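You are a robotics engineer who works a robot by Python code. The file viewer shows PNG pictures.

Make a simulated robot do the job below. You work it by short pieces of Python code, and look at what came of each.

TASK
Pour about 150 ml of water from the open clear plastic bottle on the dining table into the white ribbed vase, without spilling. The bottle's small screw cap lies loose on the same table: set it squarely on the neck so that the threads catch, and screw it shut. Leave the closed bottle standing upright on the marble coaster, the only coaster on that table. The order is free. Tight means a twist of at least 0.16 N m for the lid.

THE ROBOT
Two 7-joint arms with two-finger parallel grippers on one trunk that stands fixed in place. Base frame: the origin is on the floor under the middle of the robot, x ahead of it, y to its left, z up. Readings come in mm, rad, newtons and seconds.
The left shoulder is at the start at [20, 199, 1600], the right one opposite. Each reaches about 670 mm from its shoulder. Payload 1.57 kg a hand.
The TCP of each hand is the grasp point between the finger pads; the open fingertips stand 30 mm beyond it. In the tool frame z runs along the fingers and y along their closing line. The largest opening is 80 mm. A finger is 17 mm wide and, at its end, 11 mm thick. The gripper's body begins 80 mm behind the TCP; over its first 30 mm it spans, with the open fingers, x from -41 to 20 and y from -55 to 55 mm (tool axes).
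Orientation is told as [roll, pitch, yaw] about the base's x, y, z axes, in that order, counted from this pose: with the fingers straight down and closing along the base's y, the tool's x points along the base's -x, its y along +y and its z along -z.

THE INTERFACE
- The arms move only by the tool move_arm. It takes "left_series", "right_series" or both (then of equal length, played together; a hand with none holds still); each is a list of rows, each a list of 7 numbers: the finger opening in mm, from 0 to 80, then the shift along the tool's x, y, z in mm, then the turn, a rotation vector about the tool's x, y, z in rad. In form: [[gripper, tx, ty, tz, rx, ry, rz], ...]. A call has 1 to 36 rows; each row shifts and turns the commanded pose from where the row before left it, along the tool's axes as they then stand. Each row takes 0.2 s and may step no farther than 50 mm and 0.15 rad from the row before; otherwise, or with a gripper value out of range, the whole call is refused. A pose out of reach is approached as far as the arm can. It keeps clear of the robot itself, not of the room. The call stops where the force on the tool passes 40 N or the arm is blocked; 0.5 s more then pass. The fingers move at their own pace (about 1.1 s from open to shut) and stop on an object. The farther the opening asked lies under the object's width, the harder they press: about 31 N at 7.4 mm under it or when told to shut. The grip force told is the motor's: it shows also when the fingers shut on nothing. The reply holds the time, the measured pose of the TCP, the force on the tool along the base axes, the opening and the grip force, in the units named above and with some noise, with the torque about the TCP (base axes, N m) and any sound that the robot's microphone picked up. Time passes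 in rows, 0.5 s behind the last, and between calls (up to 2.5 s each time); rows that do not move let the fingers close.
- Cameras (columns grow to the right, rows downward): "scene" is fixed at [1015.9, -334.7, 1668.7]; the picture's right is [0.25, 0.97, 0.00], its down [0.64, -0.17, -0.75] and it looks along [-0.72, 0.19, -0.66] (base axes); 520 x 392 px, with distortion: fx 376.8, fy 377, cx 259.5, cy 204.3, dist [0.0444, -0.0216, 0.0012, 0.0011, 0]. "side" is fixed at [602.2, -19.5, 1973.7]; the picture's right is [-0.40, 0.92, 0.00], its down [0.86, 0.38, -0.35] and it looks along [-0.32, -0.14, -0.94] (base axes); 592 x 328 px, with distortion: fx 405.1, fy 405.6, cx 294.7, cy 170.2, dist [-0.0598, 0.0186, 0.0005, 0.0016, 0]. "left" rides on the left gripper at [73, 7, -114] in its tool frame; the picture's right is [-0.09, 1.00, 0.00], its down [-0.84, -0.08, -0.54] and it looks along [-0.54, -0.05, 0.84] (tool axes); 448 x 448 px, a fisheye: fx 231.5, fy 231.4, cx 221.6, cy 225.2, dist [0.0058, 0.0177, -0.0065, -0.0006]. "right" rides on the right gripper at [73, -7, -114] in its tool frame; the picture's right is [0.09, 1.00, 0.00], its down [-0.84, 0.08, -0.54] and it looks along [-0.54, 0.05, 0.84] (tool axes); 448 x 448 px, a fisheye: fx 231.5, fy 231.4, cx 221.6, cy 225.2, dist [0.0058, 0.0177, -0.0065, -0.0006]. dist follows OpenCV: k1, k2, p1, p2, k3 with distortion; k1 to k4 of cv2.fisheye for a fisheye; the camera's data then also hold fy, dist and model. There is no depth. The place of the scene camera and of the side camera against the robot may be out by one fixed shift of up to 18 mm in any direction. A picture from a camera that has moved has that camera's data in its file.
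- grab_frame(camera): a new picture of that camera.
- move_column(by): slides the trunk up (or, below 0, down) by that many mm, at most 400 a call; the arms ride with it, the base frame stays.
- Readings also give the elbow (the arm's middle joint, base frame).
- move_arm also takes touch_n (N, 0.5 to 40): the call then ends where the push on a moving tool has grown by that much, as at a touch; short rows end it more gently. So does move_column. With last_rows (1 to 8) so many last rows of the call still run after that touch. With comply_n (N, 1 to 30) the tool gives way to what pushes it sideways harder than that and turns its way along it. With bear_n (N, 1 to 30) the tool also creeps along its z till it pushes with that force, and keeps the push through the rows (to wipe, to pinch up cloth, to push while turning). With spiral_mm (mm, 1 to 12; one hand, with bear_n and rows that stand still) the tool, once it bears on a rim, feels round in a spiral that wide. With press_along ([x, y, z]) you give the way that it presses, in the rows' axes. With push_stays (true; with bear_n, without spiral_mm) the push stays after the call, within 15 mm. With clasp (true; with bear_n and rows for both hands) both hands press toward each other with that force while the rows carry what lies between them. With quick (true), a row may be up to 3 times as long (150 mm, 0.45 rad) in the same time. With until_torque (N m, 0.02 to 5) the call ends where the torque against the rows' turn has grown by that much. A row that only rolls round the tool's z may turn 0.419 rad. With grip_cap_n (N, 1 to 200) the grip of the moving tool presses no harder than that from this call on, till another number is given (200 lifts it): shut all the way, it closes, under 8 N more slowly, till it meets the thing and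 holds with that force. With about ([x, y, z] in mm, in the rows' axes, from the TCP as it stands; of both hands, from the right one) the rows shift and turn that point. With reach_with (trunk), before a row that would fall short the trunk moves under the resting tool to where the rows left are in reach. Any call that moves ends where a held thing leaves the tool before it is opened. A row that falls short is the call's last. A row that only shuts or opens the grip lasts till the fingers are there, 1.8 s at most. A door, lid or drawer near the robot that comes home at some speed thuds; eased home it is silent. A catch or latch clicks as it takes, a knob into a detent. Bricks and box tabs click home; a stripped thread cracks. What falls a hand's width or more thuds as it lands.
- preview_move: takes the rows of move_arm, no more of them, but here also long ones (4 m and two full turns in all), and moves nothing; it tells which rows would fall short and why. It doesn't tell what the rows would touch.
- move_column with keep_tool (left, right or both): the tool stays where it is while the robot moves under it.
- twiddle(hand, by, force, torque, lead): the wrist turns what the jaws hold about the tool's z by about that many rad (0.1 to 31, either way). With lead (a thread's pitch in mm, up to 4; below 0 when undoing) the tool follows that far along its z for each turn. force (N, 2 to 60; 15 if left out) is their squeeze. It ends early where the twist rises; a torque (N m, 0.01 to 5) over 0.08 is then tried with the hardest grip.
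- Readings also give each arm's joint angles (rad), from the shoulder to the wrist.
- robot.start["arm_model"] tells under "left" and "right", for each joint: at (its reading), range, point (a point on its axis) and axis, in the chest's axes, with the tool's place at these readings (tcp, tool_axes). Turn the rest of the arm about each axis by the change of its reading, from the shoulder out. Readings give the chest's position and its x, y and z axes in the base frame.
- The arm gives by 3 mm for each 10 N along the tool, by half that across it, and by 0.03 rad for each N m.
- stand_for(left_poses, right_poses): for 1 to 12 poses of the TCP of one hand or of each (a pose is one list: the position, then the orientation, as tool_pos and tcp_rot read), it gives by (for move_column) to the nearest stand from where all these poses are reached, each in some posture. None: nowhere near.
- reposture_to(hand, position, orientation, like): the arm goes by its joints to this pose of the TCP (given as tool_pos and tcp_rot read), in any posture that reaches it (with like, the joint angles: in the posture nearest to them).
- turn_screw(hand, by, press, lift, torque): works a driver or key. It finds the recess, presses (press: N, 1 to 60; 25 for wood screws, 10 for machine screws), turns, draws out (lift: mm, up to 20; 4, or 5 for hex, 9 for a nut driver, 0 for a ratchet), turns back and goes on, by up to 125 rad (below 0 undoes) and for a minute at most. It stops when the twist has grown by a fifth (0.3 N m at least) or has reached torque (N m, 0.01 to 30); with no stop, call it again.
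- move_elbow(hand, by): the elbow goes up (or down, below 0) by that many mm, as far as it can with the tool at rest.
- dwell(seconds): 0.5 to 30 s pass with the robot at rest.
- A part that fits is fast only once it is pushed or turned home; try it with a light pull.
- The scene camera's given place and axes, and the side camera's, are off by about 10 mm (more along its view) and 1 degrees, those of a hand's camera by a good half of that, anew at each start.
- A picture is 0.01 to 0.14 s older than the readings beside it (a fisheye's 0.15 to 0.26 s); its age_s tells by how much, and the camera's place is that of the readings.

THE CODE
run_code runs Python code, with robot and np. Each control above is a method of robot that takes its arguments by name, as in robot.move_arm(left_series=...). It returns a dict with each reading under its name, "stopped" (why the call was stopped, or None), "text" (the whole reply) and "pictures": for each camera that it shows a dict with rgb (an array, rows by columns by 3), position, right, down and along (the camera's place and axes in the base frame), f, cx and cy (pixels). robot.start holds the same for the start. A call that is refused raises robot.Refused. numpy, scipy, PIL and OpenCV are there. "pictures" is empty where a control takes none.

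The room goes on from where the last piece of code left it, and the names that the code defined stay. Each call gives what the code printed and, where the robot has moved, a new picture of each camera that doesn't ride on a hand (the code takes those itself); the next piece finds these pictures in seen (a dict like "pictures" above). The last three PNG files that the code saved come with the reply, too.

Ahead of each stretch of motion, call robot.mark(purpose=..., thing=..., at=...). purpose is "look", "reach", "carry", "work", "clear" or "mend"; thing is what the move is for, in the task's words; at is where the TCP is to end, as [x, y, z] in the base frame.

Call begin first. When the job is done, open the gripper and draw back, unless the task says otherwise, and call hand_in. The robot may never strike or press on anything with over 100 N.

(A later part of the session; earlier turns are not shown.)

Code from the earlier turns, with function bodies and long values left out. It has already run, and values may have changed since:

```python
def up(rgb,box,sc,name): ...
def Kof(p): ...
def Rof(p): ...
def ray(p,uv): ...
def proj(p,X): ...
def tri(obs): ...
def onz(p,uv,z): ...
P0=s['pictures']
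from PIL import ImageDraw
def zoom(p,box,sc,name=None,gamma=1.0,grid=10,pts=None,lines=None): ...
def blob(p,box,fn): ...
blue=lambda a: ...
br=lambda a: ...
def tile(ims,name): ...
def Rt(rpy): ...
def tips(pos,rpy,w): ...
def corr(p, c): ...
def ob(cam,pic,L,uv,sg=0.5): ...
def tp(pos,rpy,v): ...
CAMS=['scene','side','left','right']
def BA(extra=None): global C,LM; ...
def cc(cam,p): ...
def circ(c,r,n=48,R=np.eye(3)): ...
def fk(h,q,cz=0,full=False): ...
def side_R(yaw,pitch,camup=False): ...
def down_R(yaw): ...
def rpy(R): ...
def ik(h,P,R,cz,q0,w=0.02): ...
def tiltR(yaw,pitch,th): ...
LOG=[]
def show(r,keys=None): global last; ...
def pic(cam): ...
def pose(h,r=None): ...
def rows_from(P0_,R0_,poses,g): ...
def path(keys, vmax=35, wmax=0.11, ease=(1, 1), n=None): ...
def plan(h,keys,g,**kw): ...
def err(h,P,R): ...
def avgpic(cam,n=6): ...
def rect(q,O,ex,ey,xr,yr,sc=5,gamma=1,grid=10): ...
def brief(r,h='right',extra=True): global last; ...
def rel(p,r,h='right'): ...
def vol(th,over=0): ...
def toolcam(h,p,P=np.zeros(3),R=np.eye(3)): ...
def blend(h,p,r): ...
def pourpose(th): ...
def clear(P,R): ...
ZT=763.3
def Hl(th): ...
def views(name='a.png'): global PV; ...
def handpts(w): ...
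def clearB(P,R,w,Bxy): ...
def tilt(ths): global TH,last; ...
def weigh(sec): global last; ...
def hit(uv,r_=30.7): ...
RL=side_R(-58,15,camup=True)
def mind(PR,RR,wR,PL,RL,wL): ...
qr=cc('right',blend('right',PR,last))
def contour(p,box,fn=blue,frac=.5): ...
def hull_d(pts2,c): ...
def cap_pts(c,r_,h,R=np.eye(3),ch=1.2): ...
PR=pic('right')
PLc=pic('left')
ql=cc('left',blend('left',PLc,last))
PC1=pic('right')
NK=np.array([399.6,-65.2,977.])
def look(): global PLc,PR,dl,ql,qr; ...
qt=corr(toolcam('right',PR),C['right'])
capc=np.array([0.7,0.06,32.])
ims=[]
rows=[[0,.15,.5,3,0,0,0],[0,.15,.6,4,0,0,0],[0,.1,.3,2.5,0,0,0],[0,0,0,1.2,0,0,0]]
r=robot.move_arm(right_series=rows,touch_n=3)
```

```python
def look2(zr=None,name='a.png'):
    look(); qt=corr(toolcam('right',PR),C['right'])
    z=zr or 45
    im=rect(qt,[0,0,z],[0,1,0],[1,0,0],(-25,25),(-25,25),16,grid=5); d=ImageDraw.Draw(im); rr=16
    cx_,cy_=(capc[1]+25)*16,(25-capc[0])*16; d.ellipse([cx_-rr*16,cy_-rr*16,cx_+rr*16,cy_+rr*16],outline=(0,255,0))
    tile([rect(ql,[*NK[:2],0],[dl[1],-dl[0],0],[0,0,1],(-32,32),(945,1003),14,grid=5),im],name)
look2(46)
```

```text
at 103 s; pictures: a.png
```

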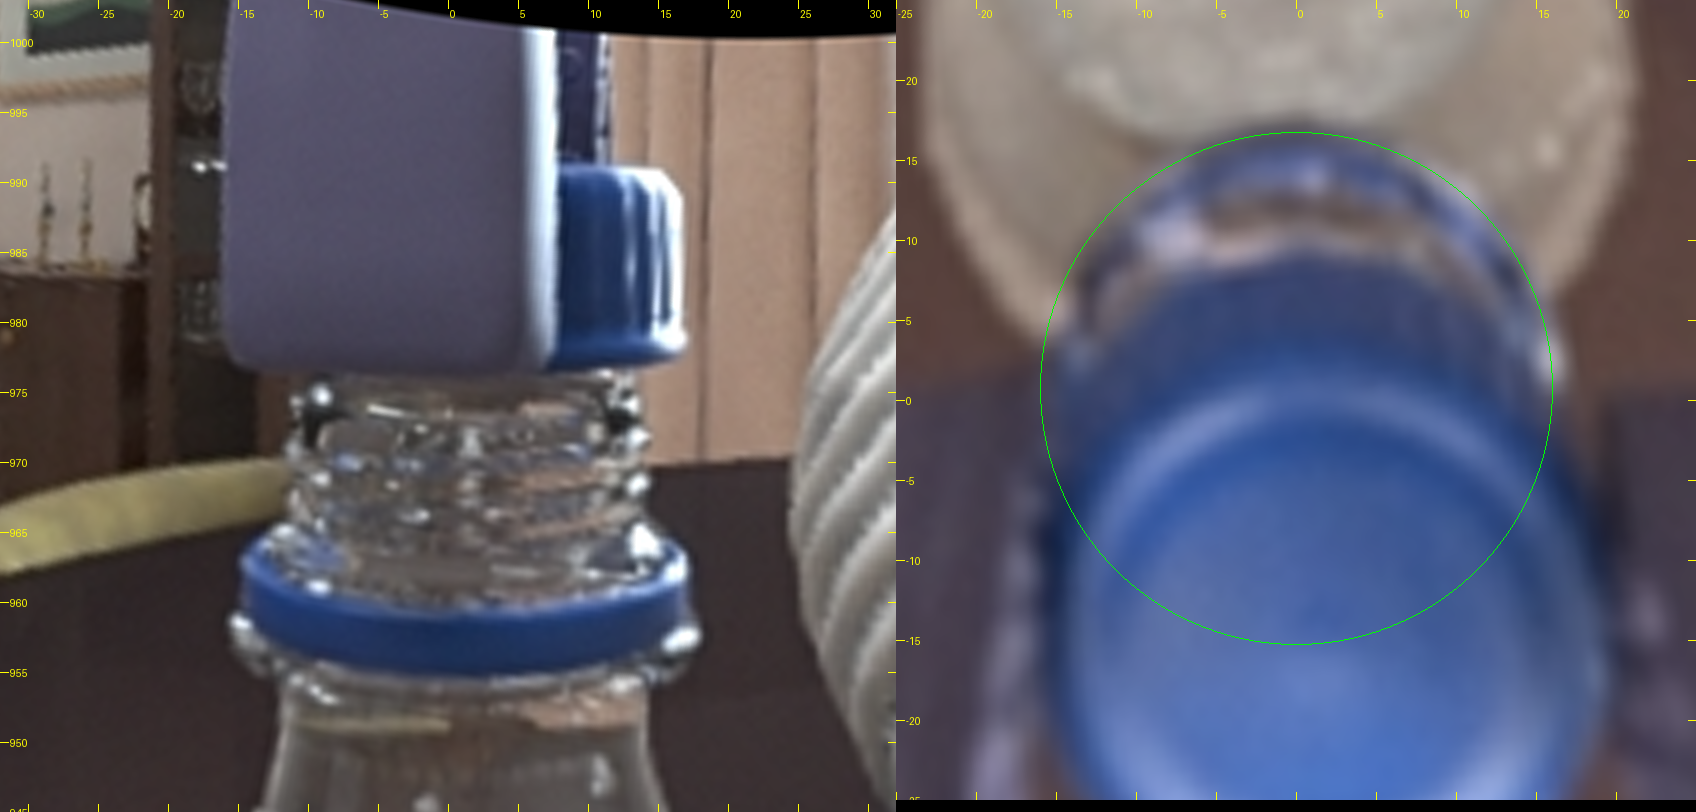

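```python
rows=[[0,0,.1 if i<3 else 0,1.2,0,0,0] for i in range(12)]
r=robot.move_arm(right_series=rows,touch_n=3); show(r)
look2(40)
```

```text
t: 105.3
left_tool_pos: [394.7, -56.2, 885.5]
left_tcp_rot: [0.012, 1.307, 2.142]
left_wrist_force: [0.3, 0.5, 0.6]
left_wrist_torque: [-0.09, 0.04, 0.0]
left_width: 63.1
left_grip_force: 30.9
left_joint angles: [0.325, 0.173, -0.764, 1.126, 1.965, -0.396, 1.426]
left_elbow: [114.7, 223.6, 1029.7]
right_tool_pos: [397.8, -65.2, 1002.7]
right_tcp_rot: [-0.006, 0.003, -2.704]
right_wrist_force: [-0.6, -0.2, -0.1]
right_wrist_torque: [-0.01, -0.02, -0.01]
right_width: 30.2
right_grip_force: 31.2
right_joint angles: [1.422, 0.264, -1.491, 1.251, 1.428, -1.56, -2.599]
right_elbow: [255.5, -235.5, 1218.0]
right joints allow a turn about the tool's z of: [5.76, -0.349]
trunk travel left (down, up): [-625.0, 615.0]
chest position: [0.1, 0.1, 1251.0]
chest axes: [[1.0, 0.0, 0.0], [0.0, 1.0, 0.0], [0.0, 0.0, 1.0]]
stopped in row 9 (right hand): the force on the tool changed by as much as was asked; the commanded pose now lies on the row's line, as far along as the tool got
at 105 s; pictures: scene, side, a.png
```

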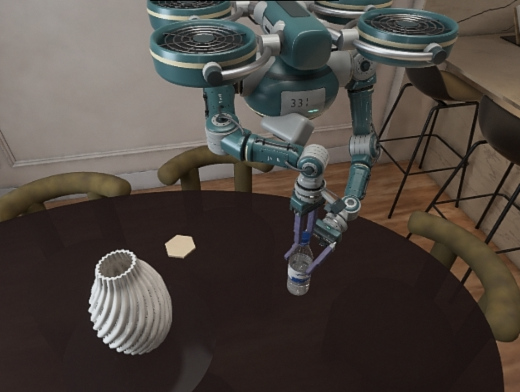

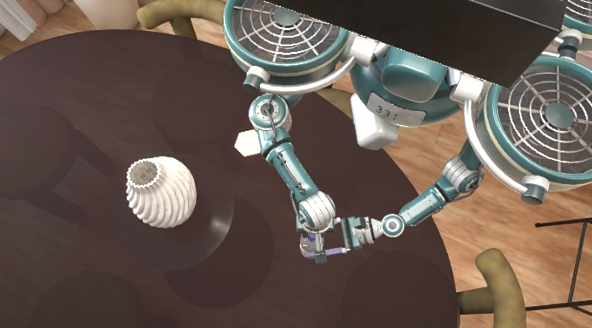

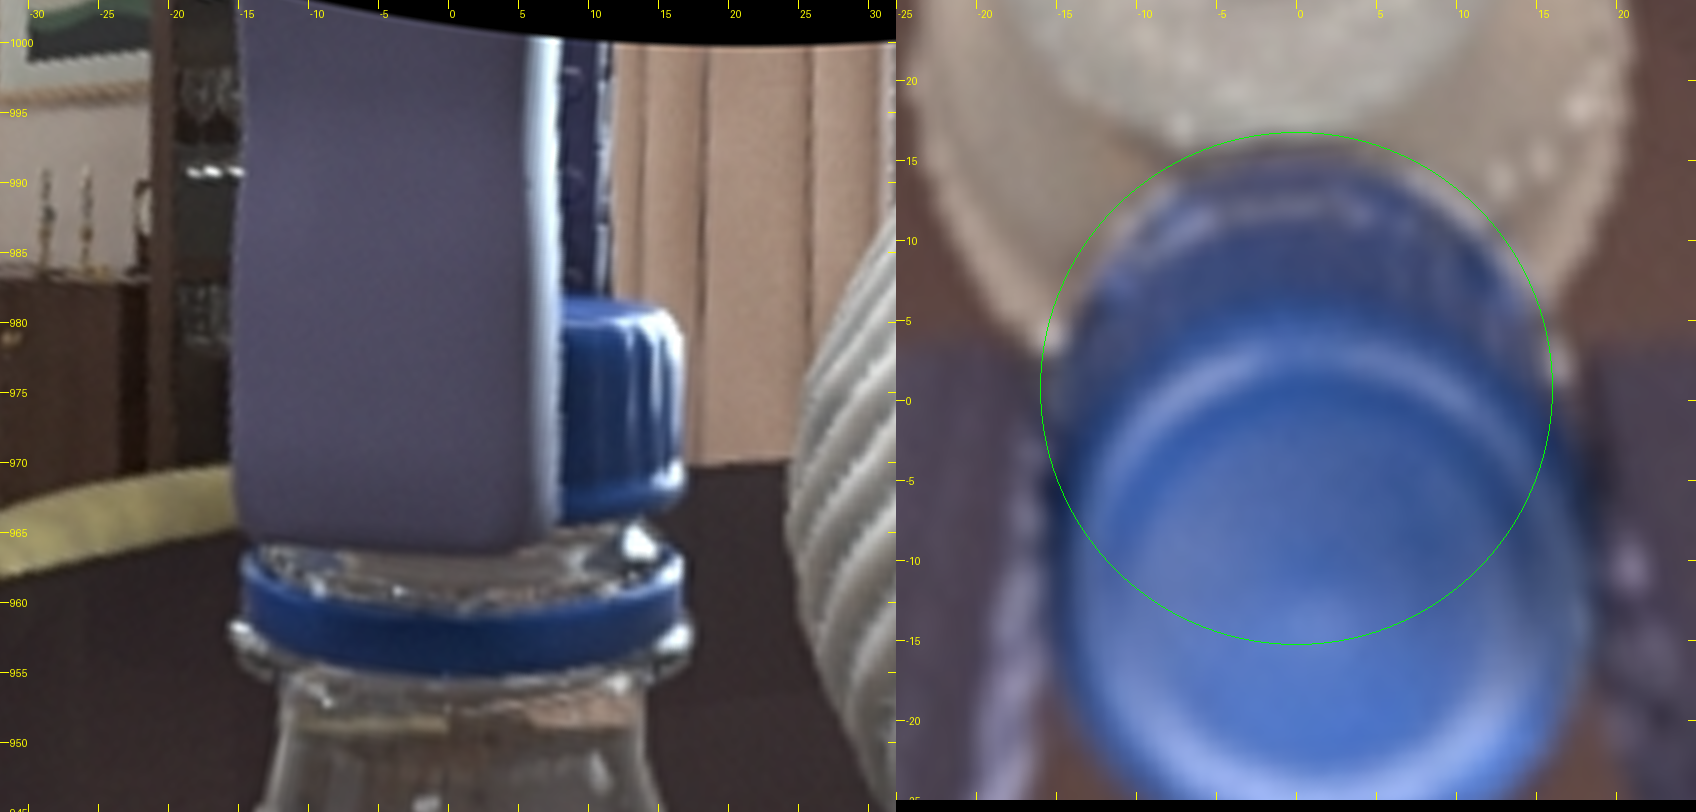

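```python
robot.mark(purpose='work',thing='screw cap',at=[399,-65,998])
rows=[[0,0,0,0,0,0,a] for a in[.1,.2]+[.28]*11+[.2]]
r=robot.move_arm(right_series=rows,bear_n=4,until_torque=0.12); show(r)
look2(40)
```

```text
t: 108.7
left_tool_pos: [394.6, -56.3, 885.5]
left_tcp_rot: [0.008, 1.307, 2.135]
left_wrist_force: [-0.1, -0.3, -0.5]
left_wrist_torque: [-0.06, 0.04, -0.06]
left_width: 63.1
left_grip_force: 30.9
left_joint angles: [0.323, 0.171, -0.759, 1.124, 1.967, -0.4, 1.419]
left_elbow: [114.7, 223.6, 1029.7]
right_tool_pos: [399.5, -65.1, 1000.7]
right_tcp_rot: [0.004, -0.001, -0.005]
right_wrist_force: [1.1, 0.4, 2.0]
right_wrist_torque: [0.01, 0.0, 0.06]
right_width: 30.2
right_grip_force: 30.9
right_joint angles: [1.227, 0.216, -1.166, 1.251, 1.145, -1.756, 0.93]
right_elbow: [245.5, -225.0, 1180.4]
right joints allow a turn about the tool's z of: [2.269, -3.84]
trunk travel left (down, up): [-625.0, 615.0]
chest position: [0.2, 0.1, 1251.1]
chest axes: [[1.0, 0.0, 0.0001], [0.0, 1.0, 0.0], [-0.0001, 0.0, 1.0]]
at 109 s; pictures: scene, side, a.png
```

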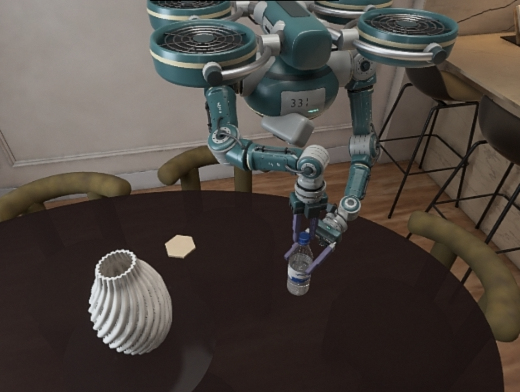

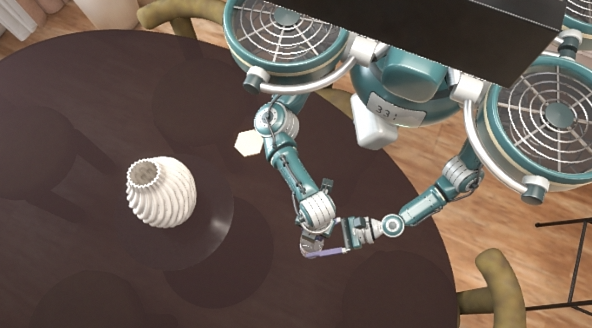

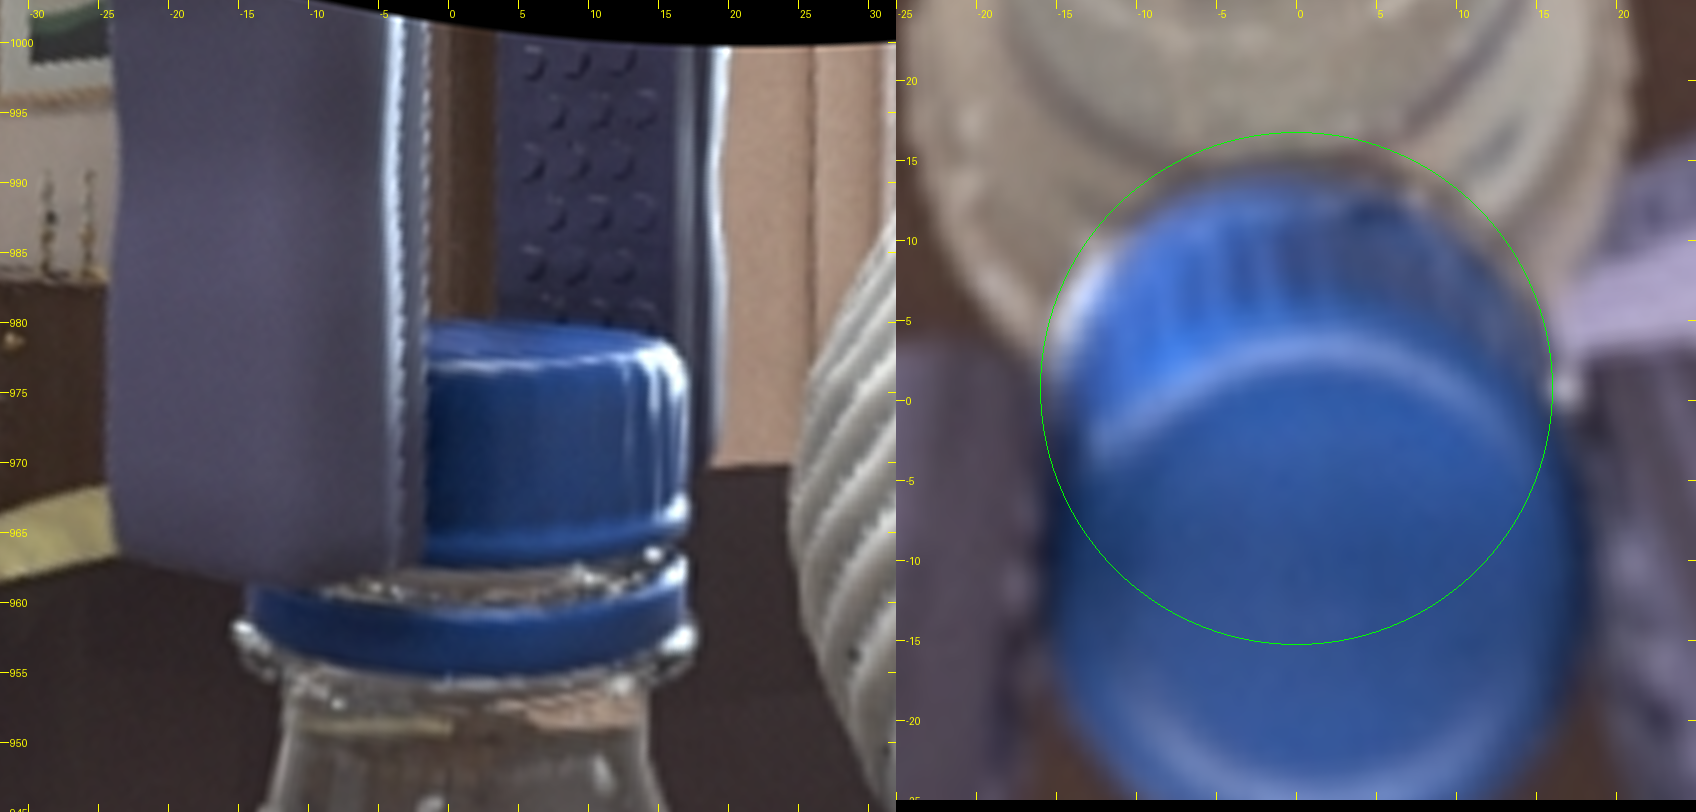

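```python
rows=[[0,0,0,0,0,0,a] for a in[.08]+[.14]*14]
r=robot.move_arm(right_series=rows,bear_n=4,until_torque=0.15); show(r)
look2(40)
```

```text
t: 110.9
left_tool_pos: [394.8, -56.3, 885.5]
left_tcp_rot: [0.002, 1.308, 2.135]
left_wrist_force: [-1.2, 0.1, 0.2]
left_wrist_torque: [-0.02, -0.01, 0.23]
left_width: 63.1
left_grip_force: 30.3
left_joint angles: [0.321, 0.169, -0.759, 1.124, 1.965, -0.396, 1.419]
left_elbow: [111.5, 224.2, 1030.3]
right_tool_pos: [400.4, -66.0, 999.7]
right_tcp_rot: [0.004, 0.005, -0.928]
right_wrist_force: [1.5, 1.0, 0.2]
right_wrist_torque: [-0.01, -0.05, -0.22]
right_width: 30.2
right_grip_force: 31.2
right_joint angles: [1.152, 0.182, -1.031, 1.253, 1.019, -1.831, 1.81]
right_elbow: [244.6, -221.7, 1165.7]
right joints allow a turn about the tool's z of: [1.222, -4.887]
trunk travel left (down, up): [-625.0, 615.0]
chest position: [0.1, 0.1, 1251.0]
chest axes: [[1.0, 0.0, 0.0], [0.0, 1.0, 0.0], [0.0, 0.0, 1.0]]
stopped in row 9 (right hand): the torque grew by the amount asked; the commanded pose is now the measured one
at 111 s; pictures: scene, side, a.png
```

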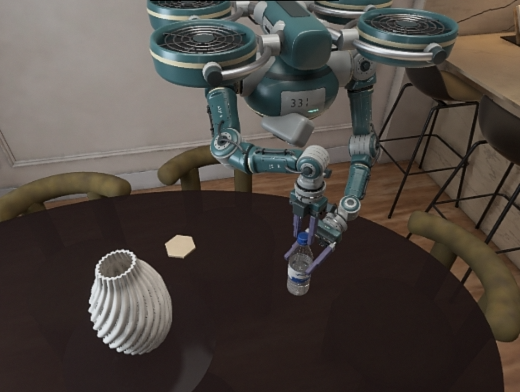

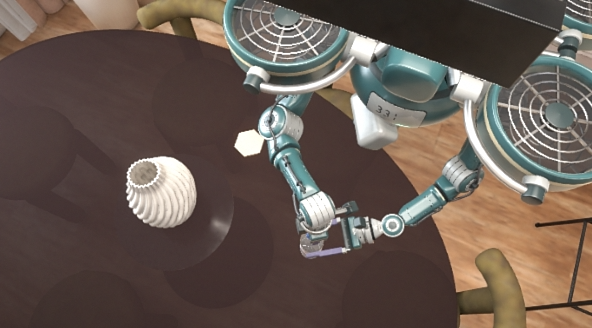

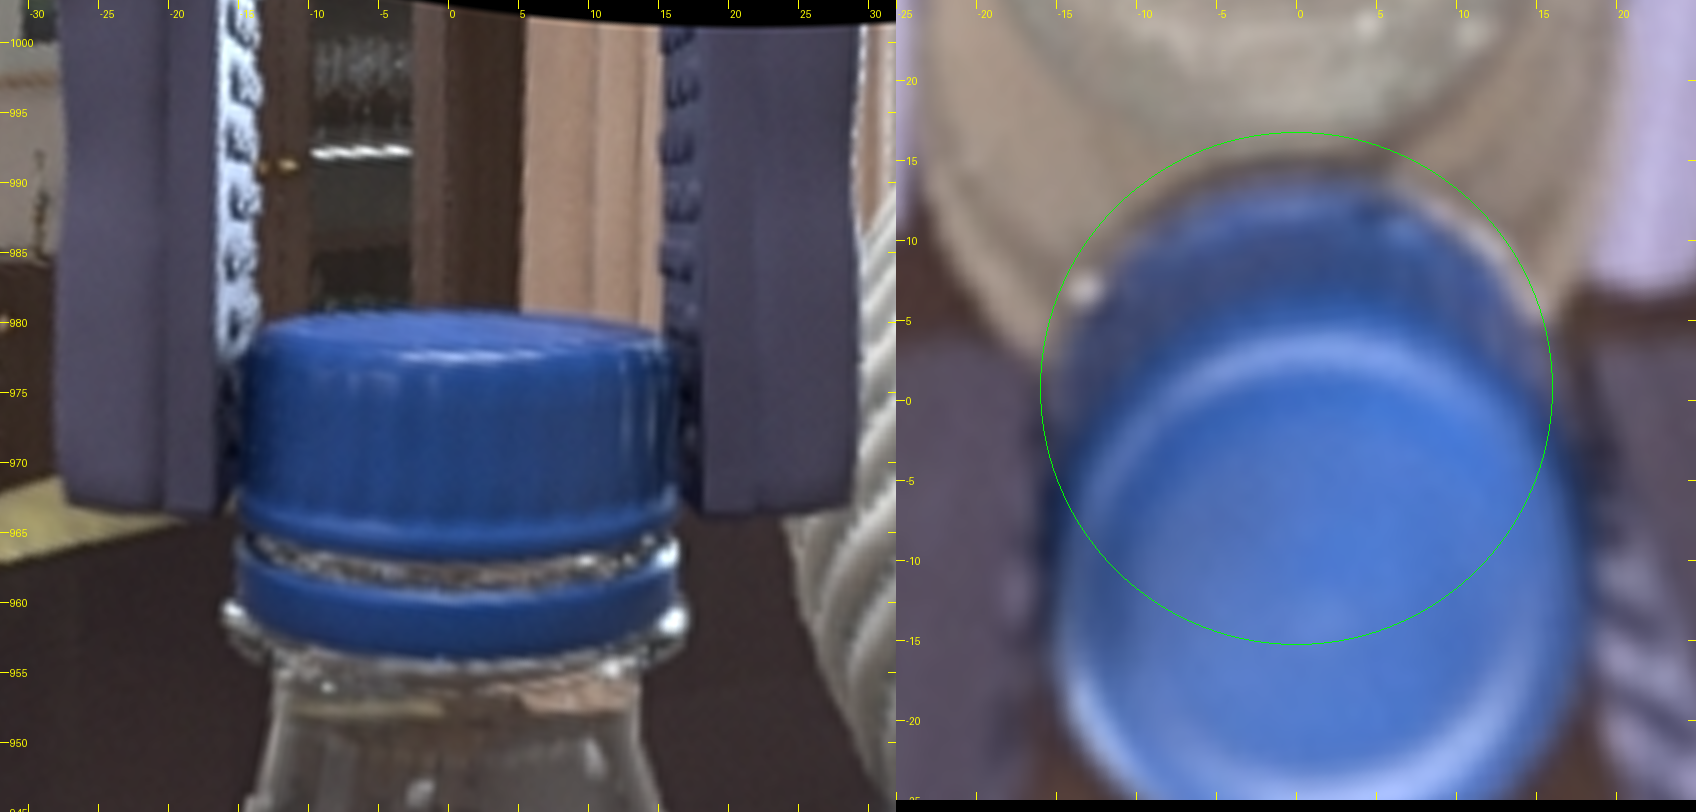

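```python
for i in range(6):
    r=robot.move_arm(right_series=[[0,0,0,0,0,0,0.015],[0,0,0,0,0,0,0.015]]); LOG.append(r); last=r
    tq=(r['right_wrist_torque'][2]-r['left_wrist_torque'][2])/2
    print(r['t'],r['right_tcp_rot'],r['right_tool_pos'],r['right_wrist_torque'],r['left_wrist_torque'],r['right_wrist_force'],r['stopped'],[l for l in r['text'].split('\n') if 'sound' in l])
    if r['right_wrist_torque'][2]>0.26 or r['stopped']: break
look2(40)
```

```text
111.7 [0.004, 0.003, -0.949] [400.0, -66.0, 999.7] [-0.01, -0.01, 0.16] [-0.07, 0.04, -0.16] [0.2, -1.3, -1.4] None []
112.4 [0.005, 0.003, -0.979] [396.6, -64.8, 1000.3] [-0.01, 0.01, 0.28] [-0.11, -0.05, -0.28] [1.0, 0.4, 1.0] None []
at 112 s; pictures: scene, side, a.png
```

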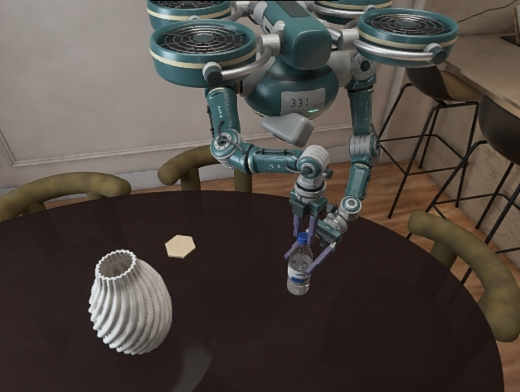

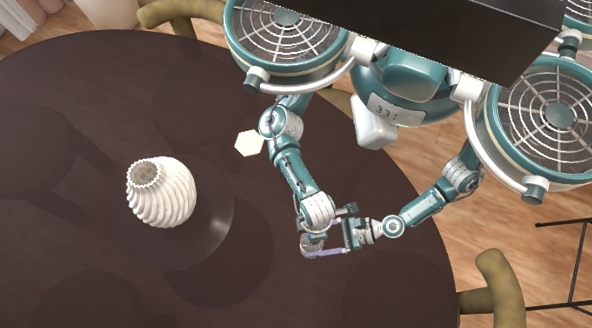

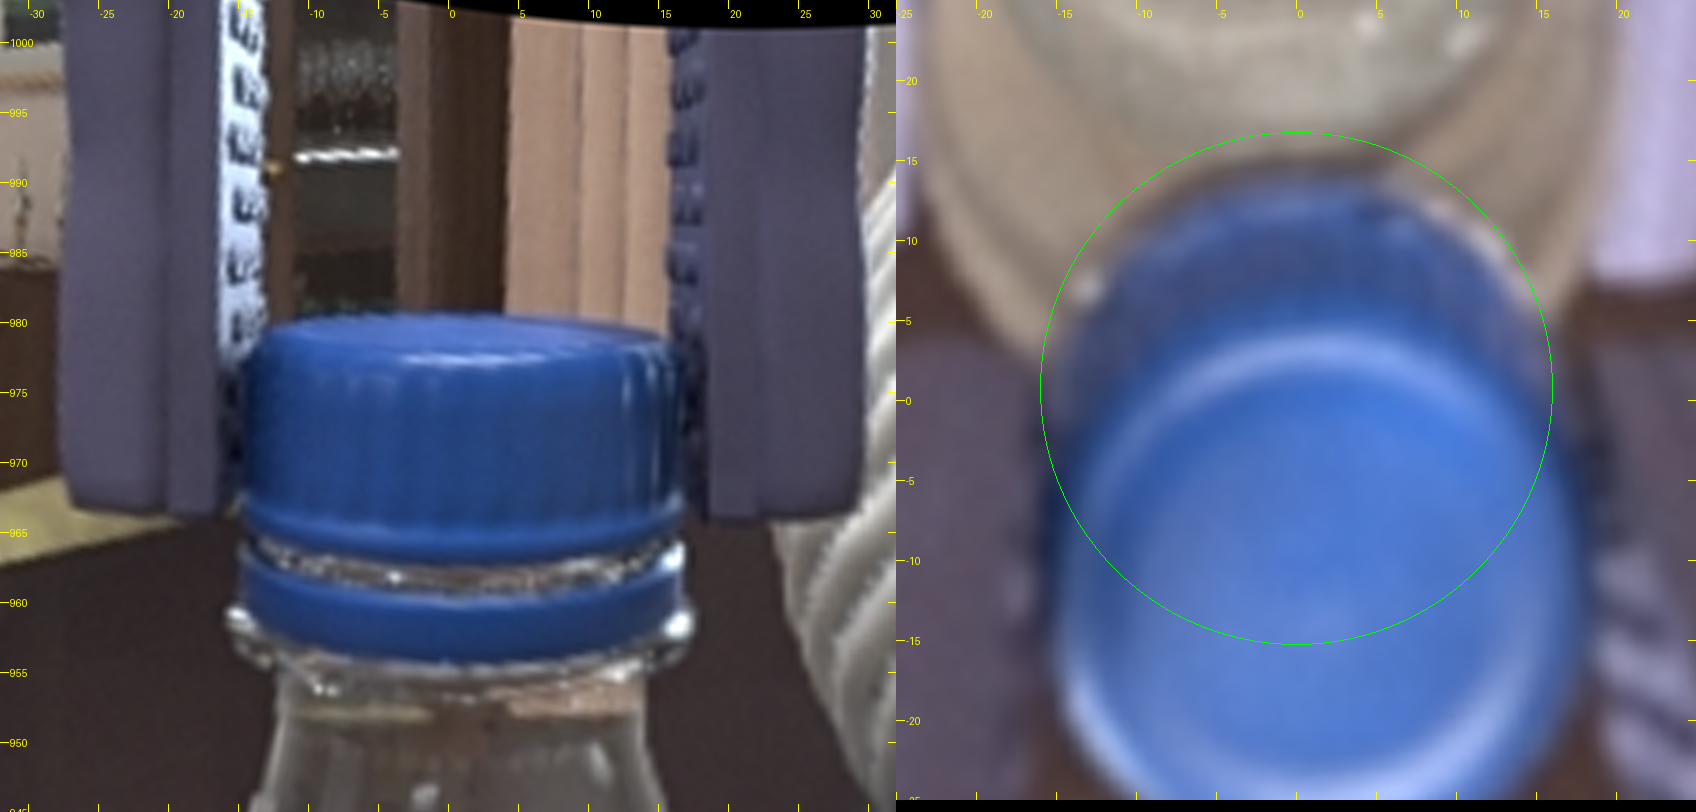

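```python
CO=LM['coaster'].copy(); print(CO)
P=np.array([399.3,-65.4,1000.0]); Rr=down_R(np.degrees(-0.979))
over=np.array([CO[0],CO[1],1000+6+12.])
psR=[(P,Rr)]*2+[(P+[0,0,z],Rr) for z in(3,9,18)]
psR+=path([(P+[0,0,18],Rr),(P+[-25,-34,36],Rr),(over+[28,38,16],Rr),(over,Rr)],vmax=28,ease=(1,2.5))
N=len(psR); rowsR=rows_from(P,Rr,psR,0)
ds=[8,18,26,28,24,16,8]; rowsL=[[80,0,0,-d_,0,0,0] for d_ in ds]+[[80,0,0,0,0,0,0]]*(N-len(ds))
pv=robot.preview_move(right_series=rowsR,left_series=rowsL)['text']; print(N,pv,[np.round(a[0]).tolist() for a in psR[:9]])
assert 'every row' in pv
robot.mark(purpose='clear',thing='plastic bottle (left hand)',at=(pose('left')[0]-128*RL[:,2]).round().tolist())
r=robot.move_arm(left_series=[[80,0,0,0,0,0,0]]); brief(r,'left')
robot.mark(purpose='carry',thing='closed bottle to the marble coaster',at=[round(CO[0]),round(CO[1]),1006])
r=robot.move_arm(right_series=rowsR,left_series=rowsL); show(r); err('right',over,Rr)
```

```text
[ 166.12868521 -383.60466753  769.45271969]
23 every row is in reach [[399.0, -65.0, 1000.0], [399.0, -65.0, 1000.0], [399.0, -65.0, 1003.0], [399.0, -65.0, 1009.0], [399.0, -65.0, 1018.0], [394.0, -72.0, 1022.0], [385.0, -85.0, 1031.0], [369.0, -107.0, 1036.0], [353.0, -129.0, 1036.0]]
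t: 113.1 | left_tool_pos: [394.2, -56.4, 885.7] | left_tcp_rot: [0.006, 1.31, 2.13] | left_wrist_force: [0.7, 0.0, -0.1] | left_mean force: [-0.04, 0.0, -0.64] | left_wrist_torque: [0.0, 0.01, -0.02] | left_width: 79.8 | left_grip_force: 0.0 | left_joint angles: [0.323, 0.169, -0.757, 1.122, 1.969, -0.405, 1.414] | left_elbow: [113.4, 222.4, 1029.4] | left joints allow a turn about the tool's z of: [4.363, -2.094] | chest position: [0.1, 0.1, 1251.1]
t: 118.2
left_tool_pos: [330.1, 47.1, 918.2]
left_tcp_rot: [0.004, 1.31, 2.13]
left_wrist_force: [-0.7, 0.3, -0.2]
left_wrist_torque: [0.0, -0.01, -0.01]
left_width: 79.8
left_grip_force: 0.0
left_joint angles: [0.03, 0.654, -0.667, 1.709, 2.011, -0.379, 1.571]
left_elbow: [48.0, 332.5, 1050.6]
right_tool_pos: [164.1, -382.5, 1014.5]
right_tcp_rot: [0.003, 0.006, -0.986]
right_wrist_force: [0.2, 0.0, -2.2]
right_wrist_torque: [0.01, -0.02, 0.0]
right_width: 30.2
right_grip_force: 31.1
right_joint angles: [1.04, 1.998, -1.306, 2.304, 1.587, -1.262, 1.318]
right_elbow: [-45.1, -425.9, 1292.0]
left joints allow a turn about the tool's z of: [4.712, -2.094]
right joints allow a turn about the tool's z of: [1.571, -4.189]
trunk travel left (down, up): [-625.0, 615.0]
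chest position: [-0.2, 0.3, 1247.0]
chest axes: [[1.0, 0.0, -0.0001], [0.0, 1.0, 0.0002], [0.0001, -0.0002, 1.0]]
right pos err [-2.   1.1 -3.5] rot err [ 0.0067  0.0008 -0.007 ]
at 118 s; pictures: scene, side
```

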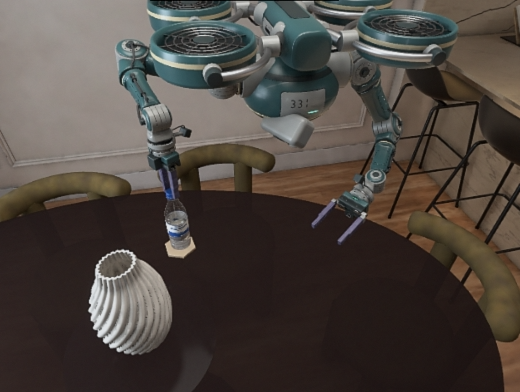

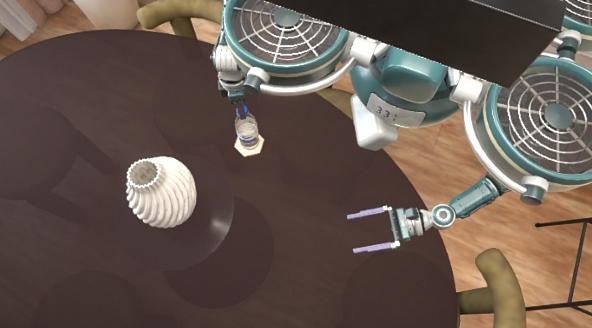

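```python
PF={k:pic(k) for k in CAMS}
QF={k:(cc(k,blend(k,PF[k],last)) if k in('left','right') else cc(k,PF[k])) for k in CAMS}
P,R=pose('right'); foot=P+R@np.array([0.5,0,1000-ZT]); print(foot)
def LL(q): return [proj(q,circ(foot,29)),proj(q,circ(CO,40))]
ims=[]
for k,hw,sc in(('scene',45,6),('side',45,6),('right',68,4)):
    u,v=proj(QF[k],CO).astype(int); ims.append(zoom(QF[k],(u-hw,v-int(hw*1.5),u+hw,v+hw),sc,gamma=.8,lines=LL(QF[k]),grid=20))
tile(ims,'a.png')
zoom(PF['left'],(0,0,448,448),2,'b.png',grid=50)
```

```text
[ 163.63210394 -380.50691446  777.8083257 ]
at 118 s; pictures: a.png, b.png
```

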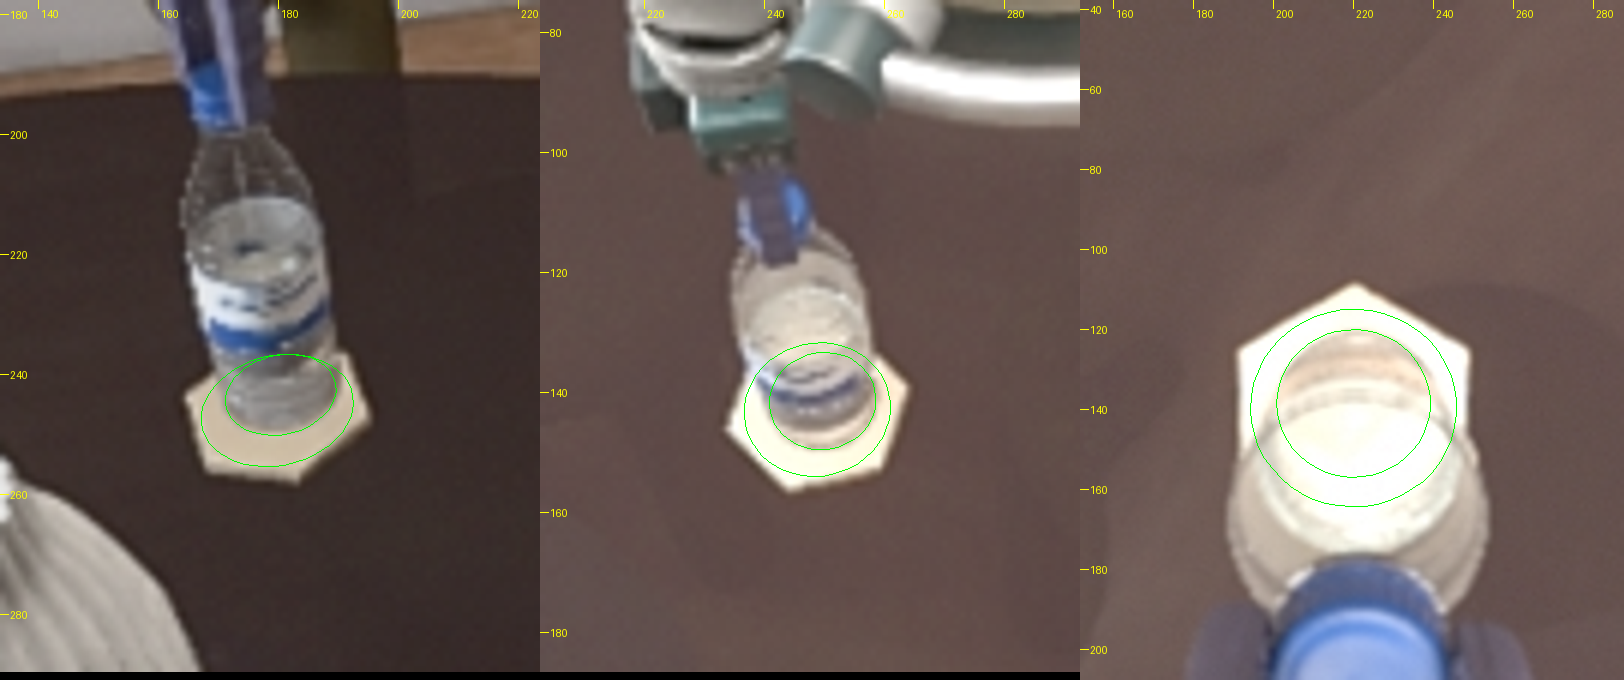

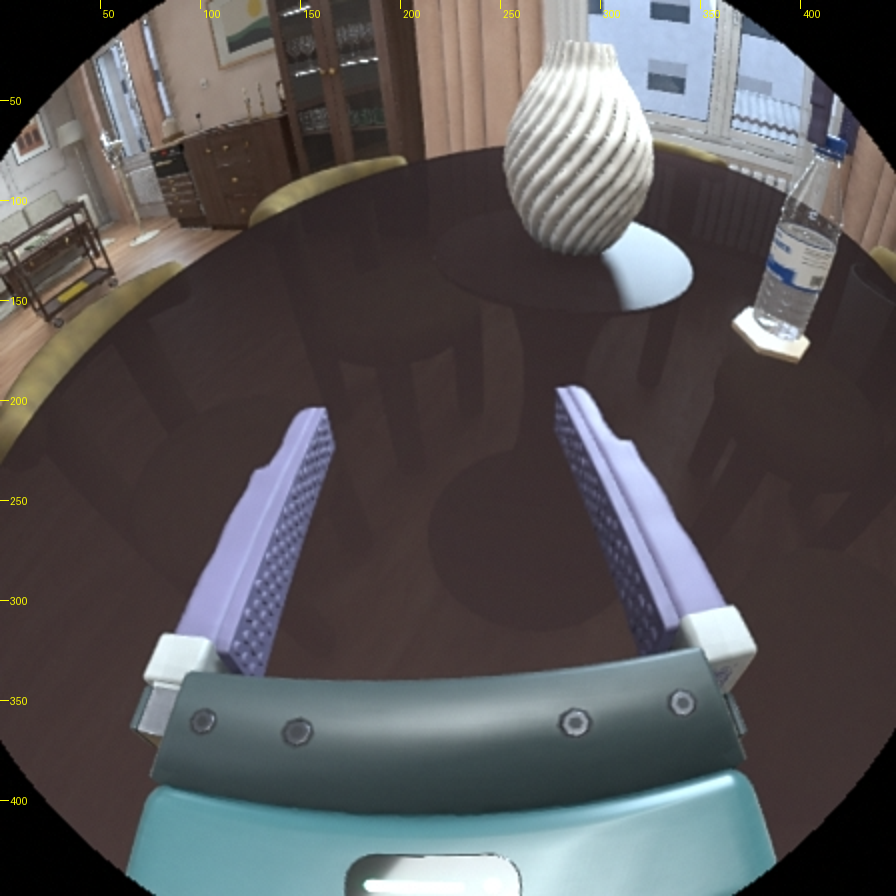

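```python
P,R=pose('right')
steps=[[1,-1.2,-1.2],[1,-1.3,-1.8]]+[[0,0,-1.5]]*9
rows=[[0,*(R.T@np.array(v,float)),0,0,0] for v in steps]
r=robot.move_arm(right_series=rows,touch_n=2.5); brief(r)
r=robot.dwell(seconds=1); brief(r)
```

```text
t: 120.3 | right_tool_pos: [166.2, -385.7, 1007.8] | right_tcp_rot: [0.003, 0.006, -0.986] | right_wrist_force: [0.2, 0.6, -3.2] | right_wrist_torque: [0.01, 0.01, 0.03] | right_width: 30.2 | right_grip_force: 30.7 | right_joint angles: [1.026, 1.986, -1.33, 2.281, 1.566, -1.232, 1.309] | right_elbow: [-40.7, -427.8, 1288.0] | right joints allow a turn about the tool's z of: [1.571, -4.189] | chest position: [-0.2, 0.3, 1247.0] | stopped in row 8 (right hand): the force on the tool changed by as much as was asked; the commanded pose now lies on the row's line, as far along as the tool got
t: 121.3 | right_tool_pos: [166.3, -385.7, 1007.9] | right_tcp_rot: [0.003, 0.006, -0.986] | right_wrist_force: [0.6, 0.3, -1.9] | right_mean force: [0.1, -0.01, -2.45] | right_wrist_torque: [0.01, -0.03, 0.01] | right_width: 30.2 | right_grip_force: 30.6 | right_joint angles: [1.026, 1.986, -1.33, 2.281, 1.566, -1.232, 1.309] | right_elbow: [-40.7, -427.8, 1288.0] | chest position: [-0.3, 0.3, 1247.0]
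at 121 s; pictures: scene, side
```

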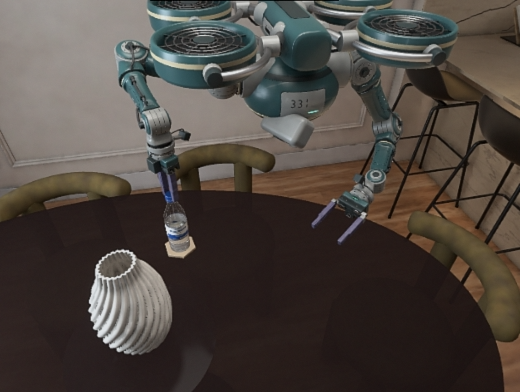

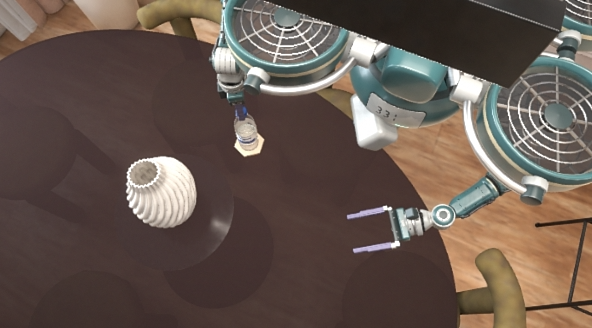

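```python
for i in range(3):
    r=robot.move_arm(right_series=[[0,0,0,1.0,0,0,0]]+[[0,0,0,0,0,0,0]]*5); brief(r)
    if r['right_mean force'][2]>-1.0: break
if r['right_mean force'][2]>-1.0:
    P,R=pose('right')
    robot.mark(purpose='clear',thing='closed bottle',at=(P+[0,0,85]).round().tolist())
    r=robot.move_arm(right_series=[[52,0,0,0,0,0,0]]); brief(r)
    rows=[[80,0,0,-d_,0,0,0] for d_ in(7,15,22,21,13,7)]
    r=robot.move_arm(right_series=rows); brief(r)
```

```text
t: 122.6 | right_tool_pos: [166.2, -385.6, 1007.7] | right_tcp_rot: [0.003, 0.006, -0.986] | right_wrist_force: [0.4, 0.0, -0.3] | right_mean force: [0.0, 0.22, -0.75] | right_wrist_torque: [-0.03, -0.02, -0.01] | right_width: 30.2 | right_grip_force: 31.2 | right_joint angles: [1.025, 1.986, -1.33, 2.283, 1.564, -1.23, 1.311] | right_elbow: [-40.7, -427.8, 1288.0] | right joints allow a turn about the tool's z of: [1.571, -4.189] | chest position: [-0.2, 0.2, 1247.0]
t: 123.6 | right_tool_pos: [166.2, -385.6, 1006.9] | right_tcp_rot: [0.004, 0.005, -0.979] | right_wrist_force: [-0.3, 0.0, -0.2] | right_mean force: [0.04, -0.06, 0.8] | right_wrist_torque: [-0.02, 0.0, -0.02] | right_width: 51.6 | right_grip_force: 0.0 | right_joint angles: [1.023, 1.984, -1.333, 2.281, 1.56, -1.227, 1.304] | right_elbow: [-40.7, -427.8, 1288.0] | right joints allow a turn about the tool's z of: [1.571, -4.189] | chest position: [-0.2, 0.2, 1247.0]
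t: 124.9 | right_tool_pos: [166.2, -385.2, 1068.6] | right_tcp_rot: [0.004, 0.005, -0.979] | right_wrist_force: [0.0, 0.8, 0.1] | right_wrist_torque: [0.02, 0.0, 0.04] | right_width: 79.6 | right_grip_force: 0.1 | right_joint angles: [1.086, 2.044, -1.094, 2.281, 1.761, -1.457, 1.257] | right_elbow: [-51.7, -422.9, 1299.8] | right hand out of reach, approached as far as the arm can: row 5 (row 5: the arm would meet the robot's body; short by 14.0 mm and 0.0 rad) | right joints allow a turn about the tool's z of: [0.0, -4.189] | chest position: [-0.2, 0.2, 1247.0]
at 125 s; pictures: scene, side
```

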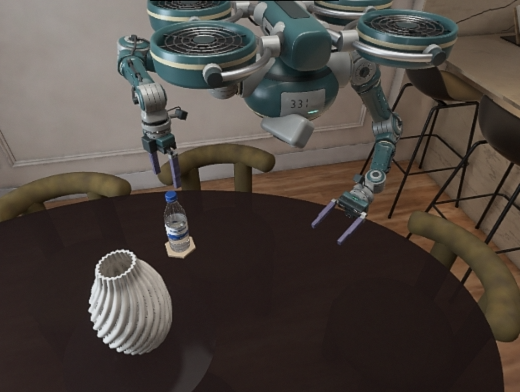

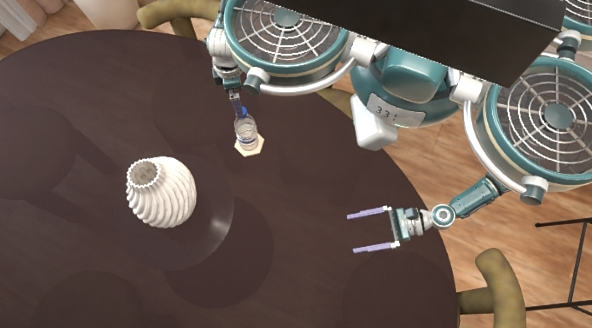

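```python
PF={k:pic(k) for k in CAMS}
QF={k:(cc(k,blend(k,PF[k],last)) if k in('left','right') else cc(k,PF[k])) for k in CAMS}
ql=QF['left']; d=CO-ql['position']; d[2]=0; d/=np.linalg.norm(d)
tile([rect(ql,[*CO[:2],0],[d[1],-d[0],0],[0,0,1],(-70,70),(740,1060),2.5,gamma=.8,grid=20),zoom(PF['right'],(150,100,290,240),5,grid=20)],'a.png')
tile([zoom(P0['scene'],(70,170,330,392),3,gamma=.6,grid=0),zoom(PF['scene'],(70,170,330,392),3,gamma=.6,grid=0)],'b.png')
tile([zoom(P0['side'],(90,90,350,290),3,gamma=.7,grid=0),zoom(PF['side'],(90,90,350,290),3,gamma=.7,grid=0)],'c.png')
print([l for x in LOG for l in x['text'].split('\n') if any(w in l for w in('sound','thud','crack','click','heard'))])
```

```text
[]
at 125 s; pictures: a.png, b.png, c.png
```

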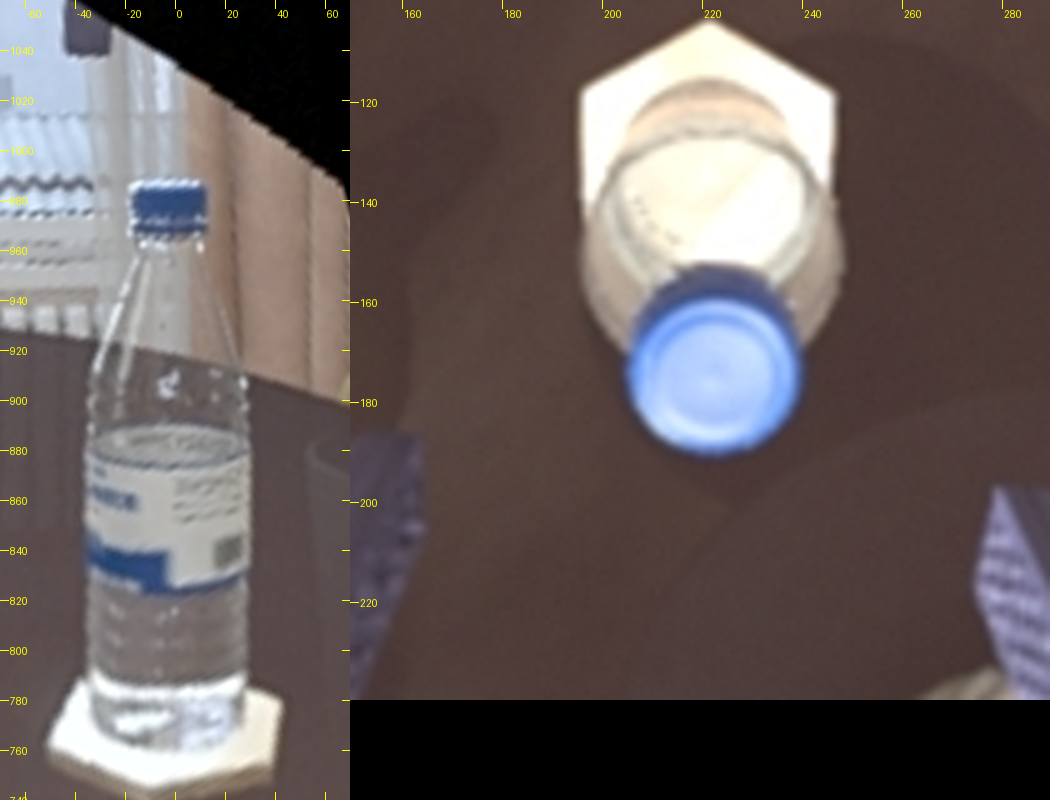

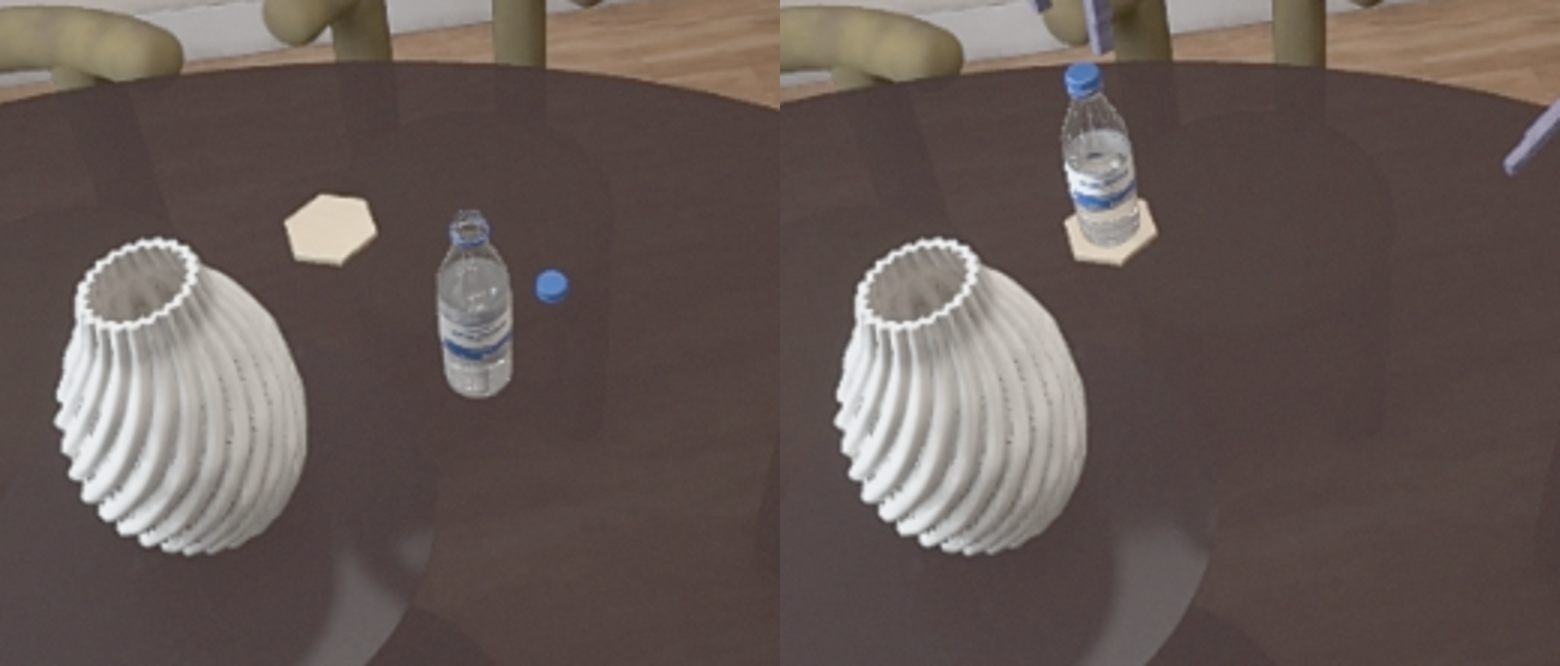

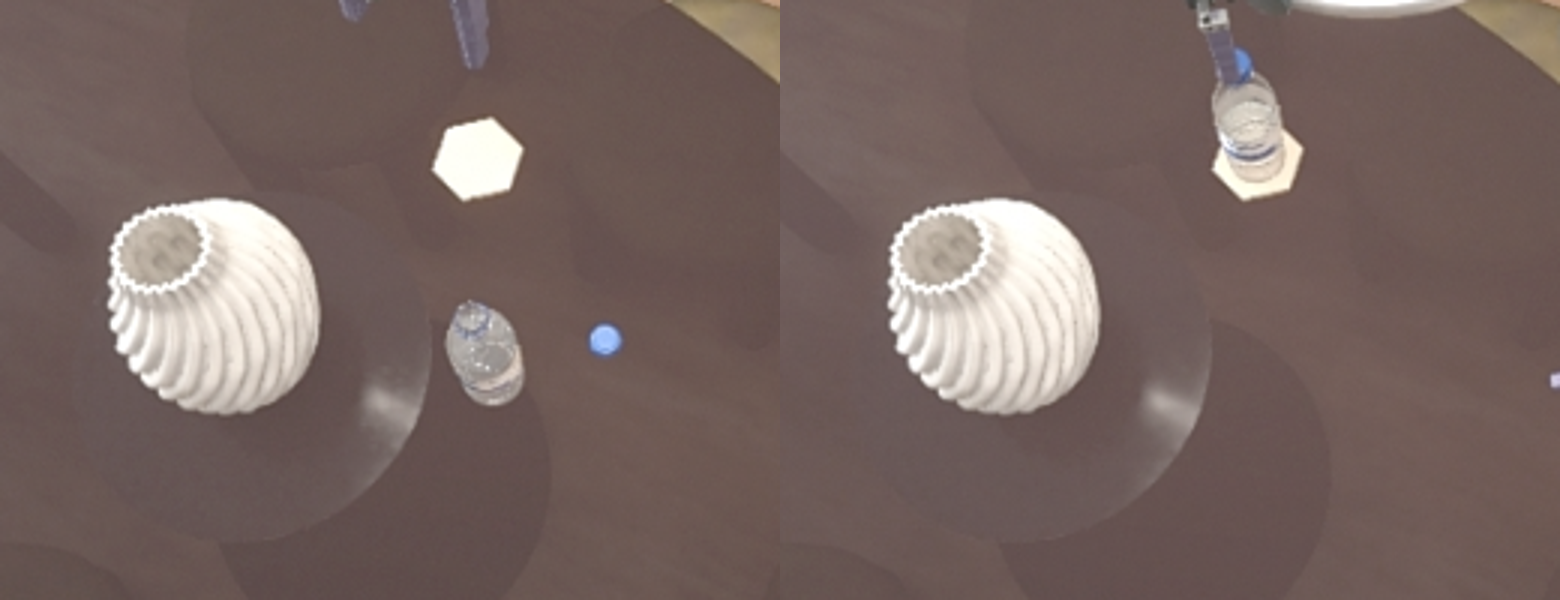

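```python
robot.mark(purpose='clear',thing='closed bottle',at=[166,-385,1150])
r=robot.move_column(by=80); show(r)
```

```text
t: 125.9
left_tool_pos: [329.5, 47.6, 934.3]
left_tcp_rot: [0.002, 1.309, 2.128]
left_wrist_force: [-0.4, -0.5, -0.1]
left_wrist_torque: [0.04, 0.04, 0.0]
left_width: 79.8
left_grip_force: 0.1
left_joint angles: [0.033, 0.665, -0.672, 1.721, 2.004, -0.37, 1.588]
left_elbow: [46.4, 333.3, 1062.9]
right_tool_pos: [166.2, -384.5, 1083.2]
right_tcp_rot: [0.004, 0.003, -0.978]
right_wrist_force: [-0.1, 1.1, 0.3]
right_wrist_torque: [-0.03, 0.01, -0.02]
right_width: 79.6
right_grip_force: 0.1
right_joint angles: [1.101, 2.04, -1.094, 2.279, 1.765, -1.473, 1.257]
right_elbow: [-52.8, -422.6, 1310.2]
trunk travel left (down, up): [-635.0, 605.0]
chest position: [-0.6, -0.4, 1259.7]
chest axes: [[1.0, 0.0, 0.0002], [0.0, 1.0, 0.0002], [-0.0002, -0.0002, 1.0]]
stops so far: 1
stopped: the arm was blocked (arm near the robot's body); the commanded pose is now the measured one
at 126 s; pictures: scene, side
```

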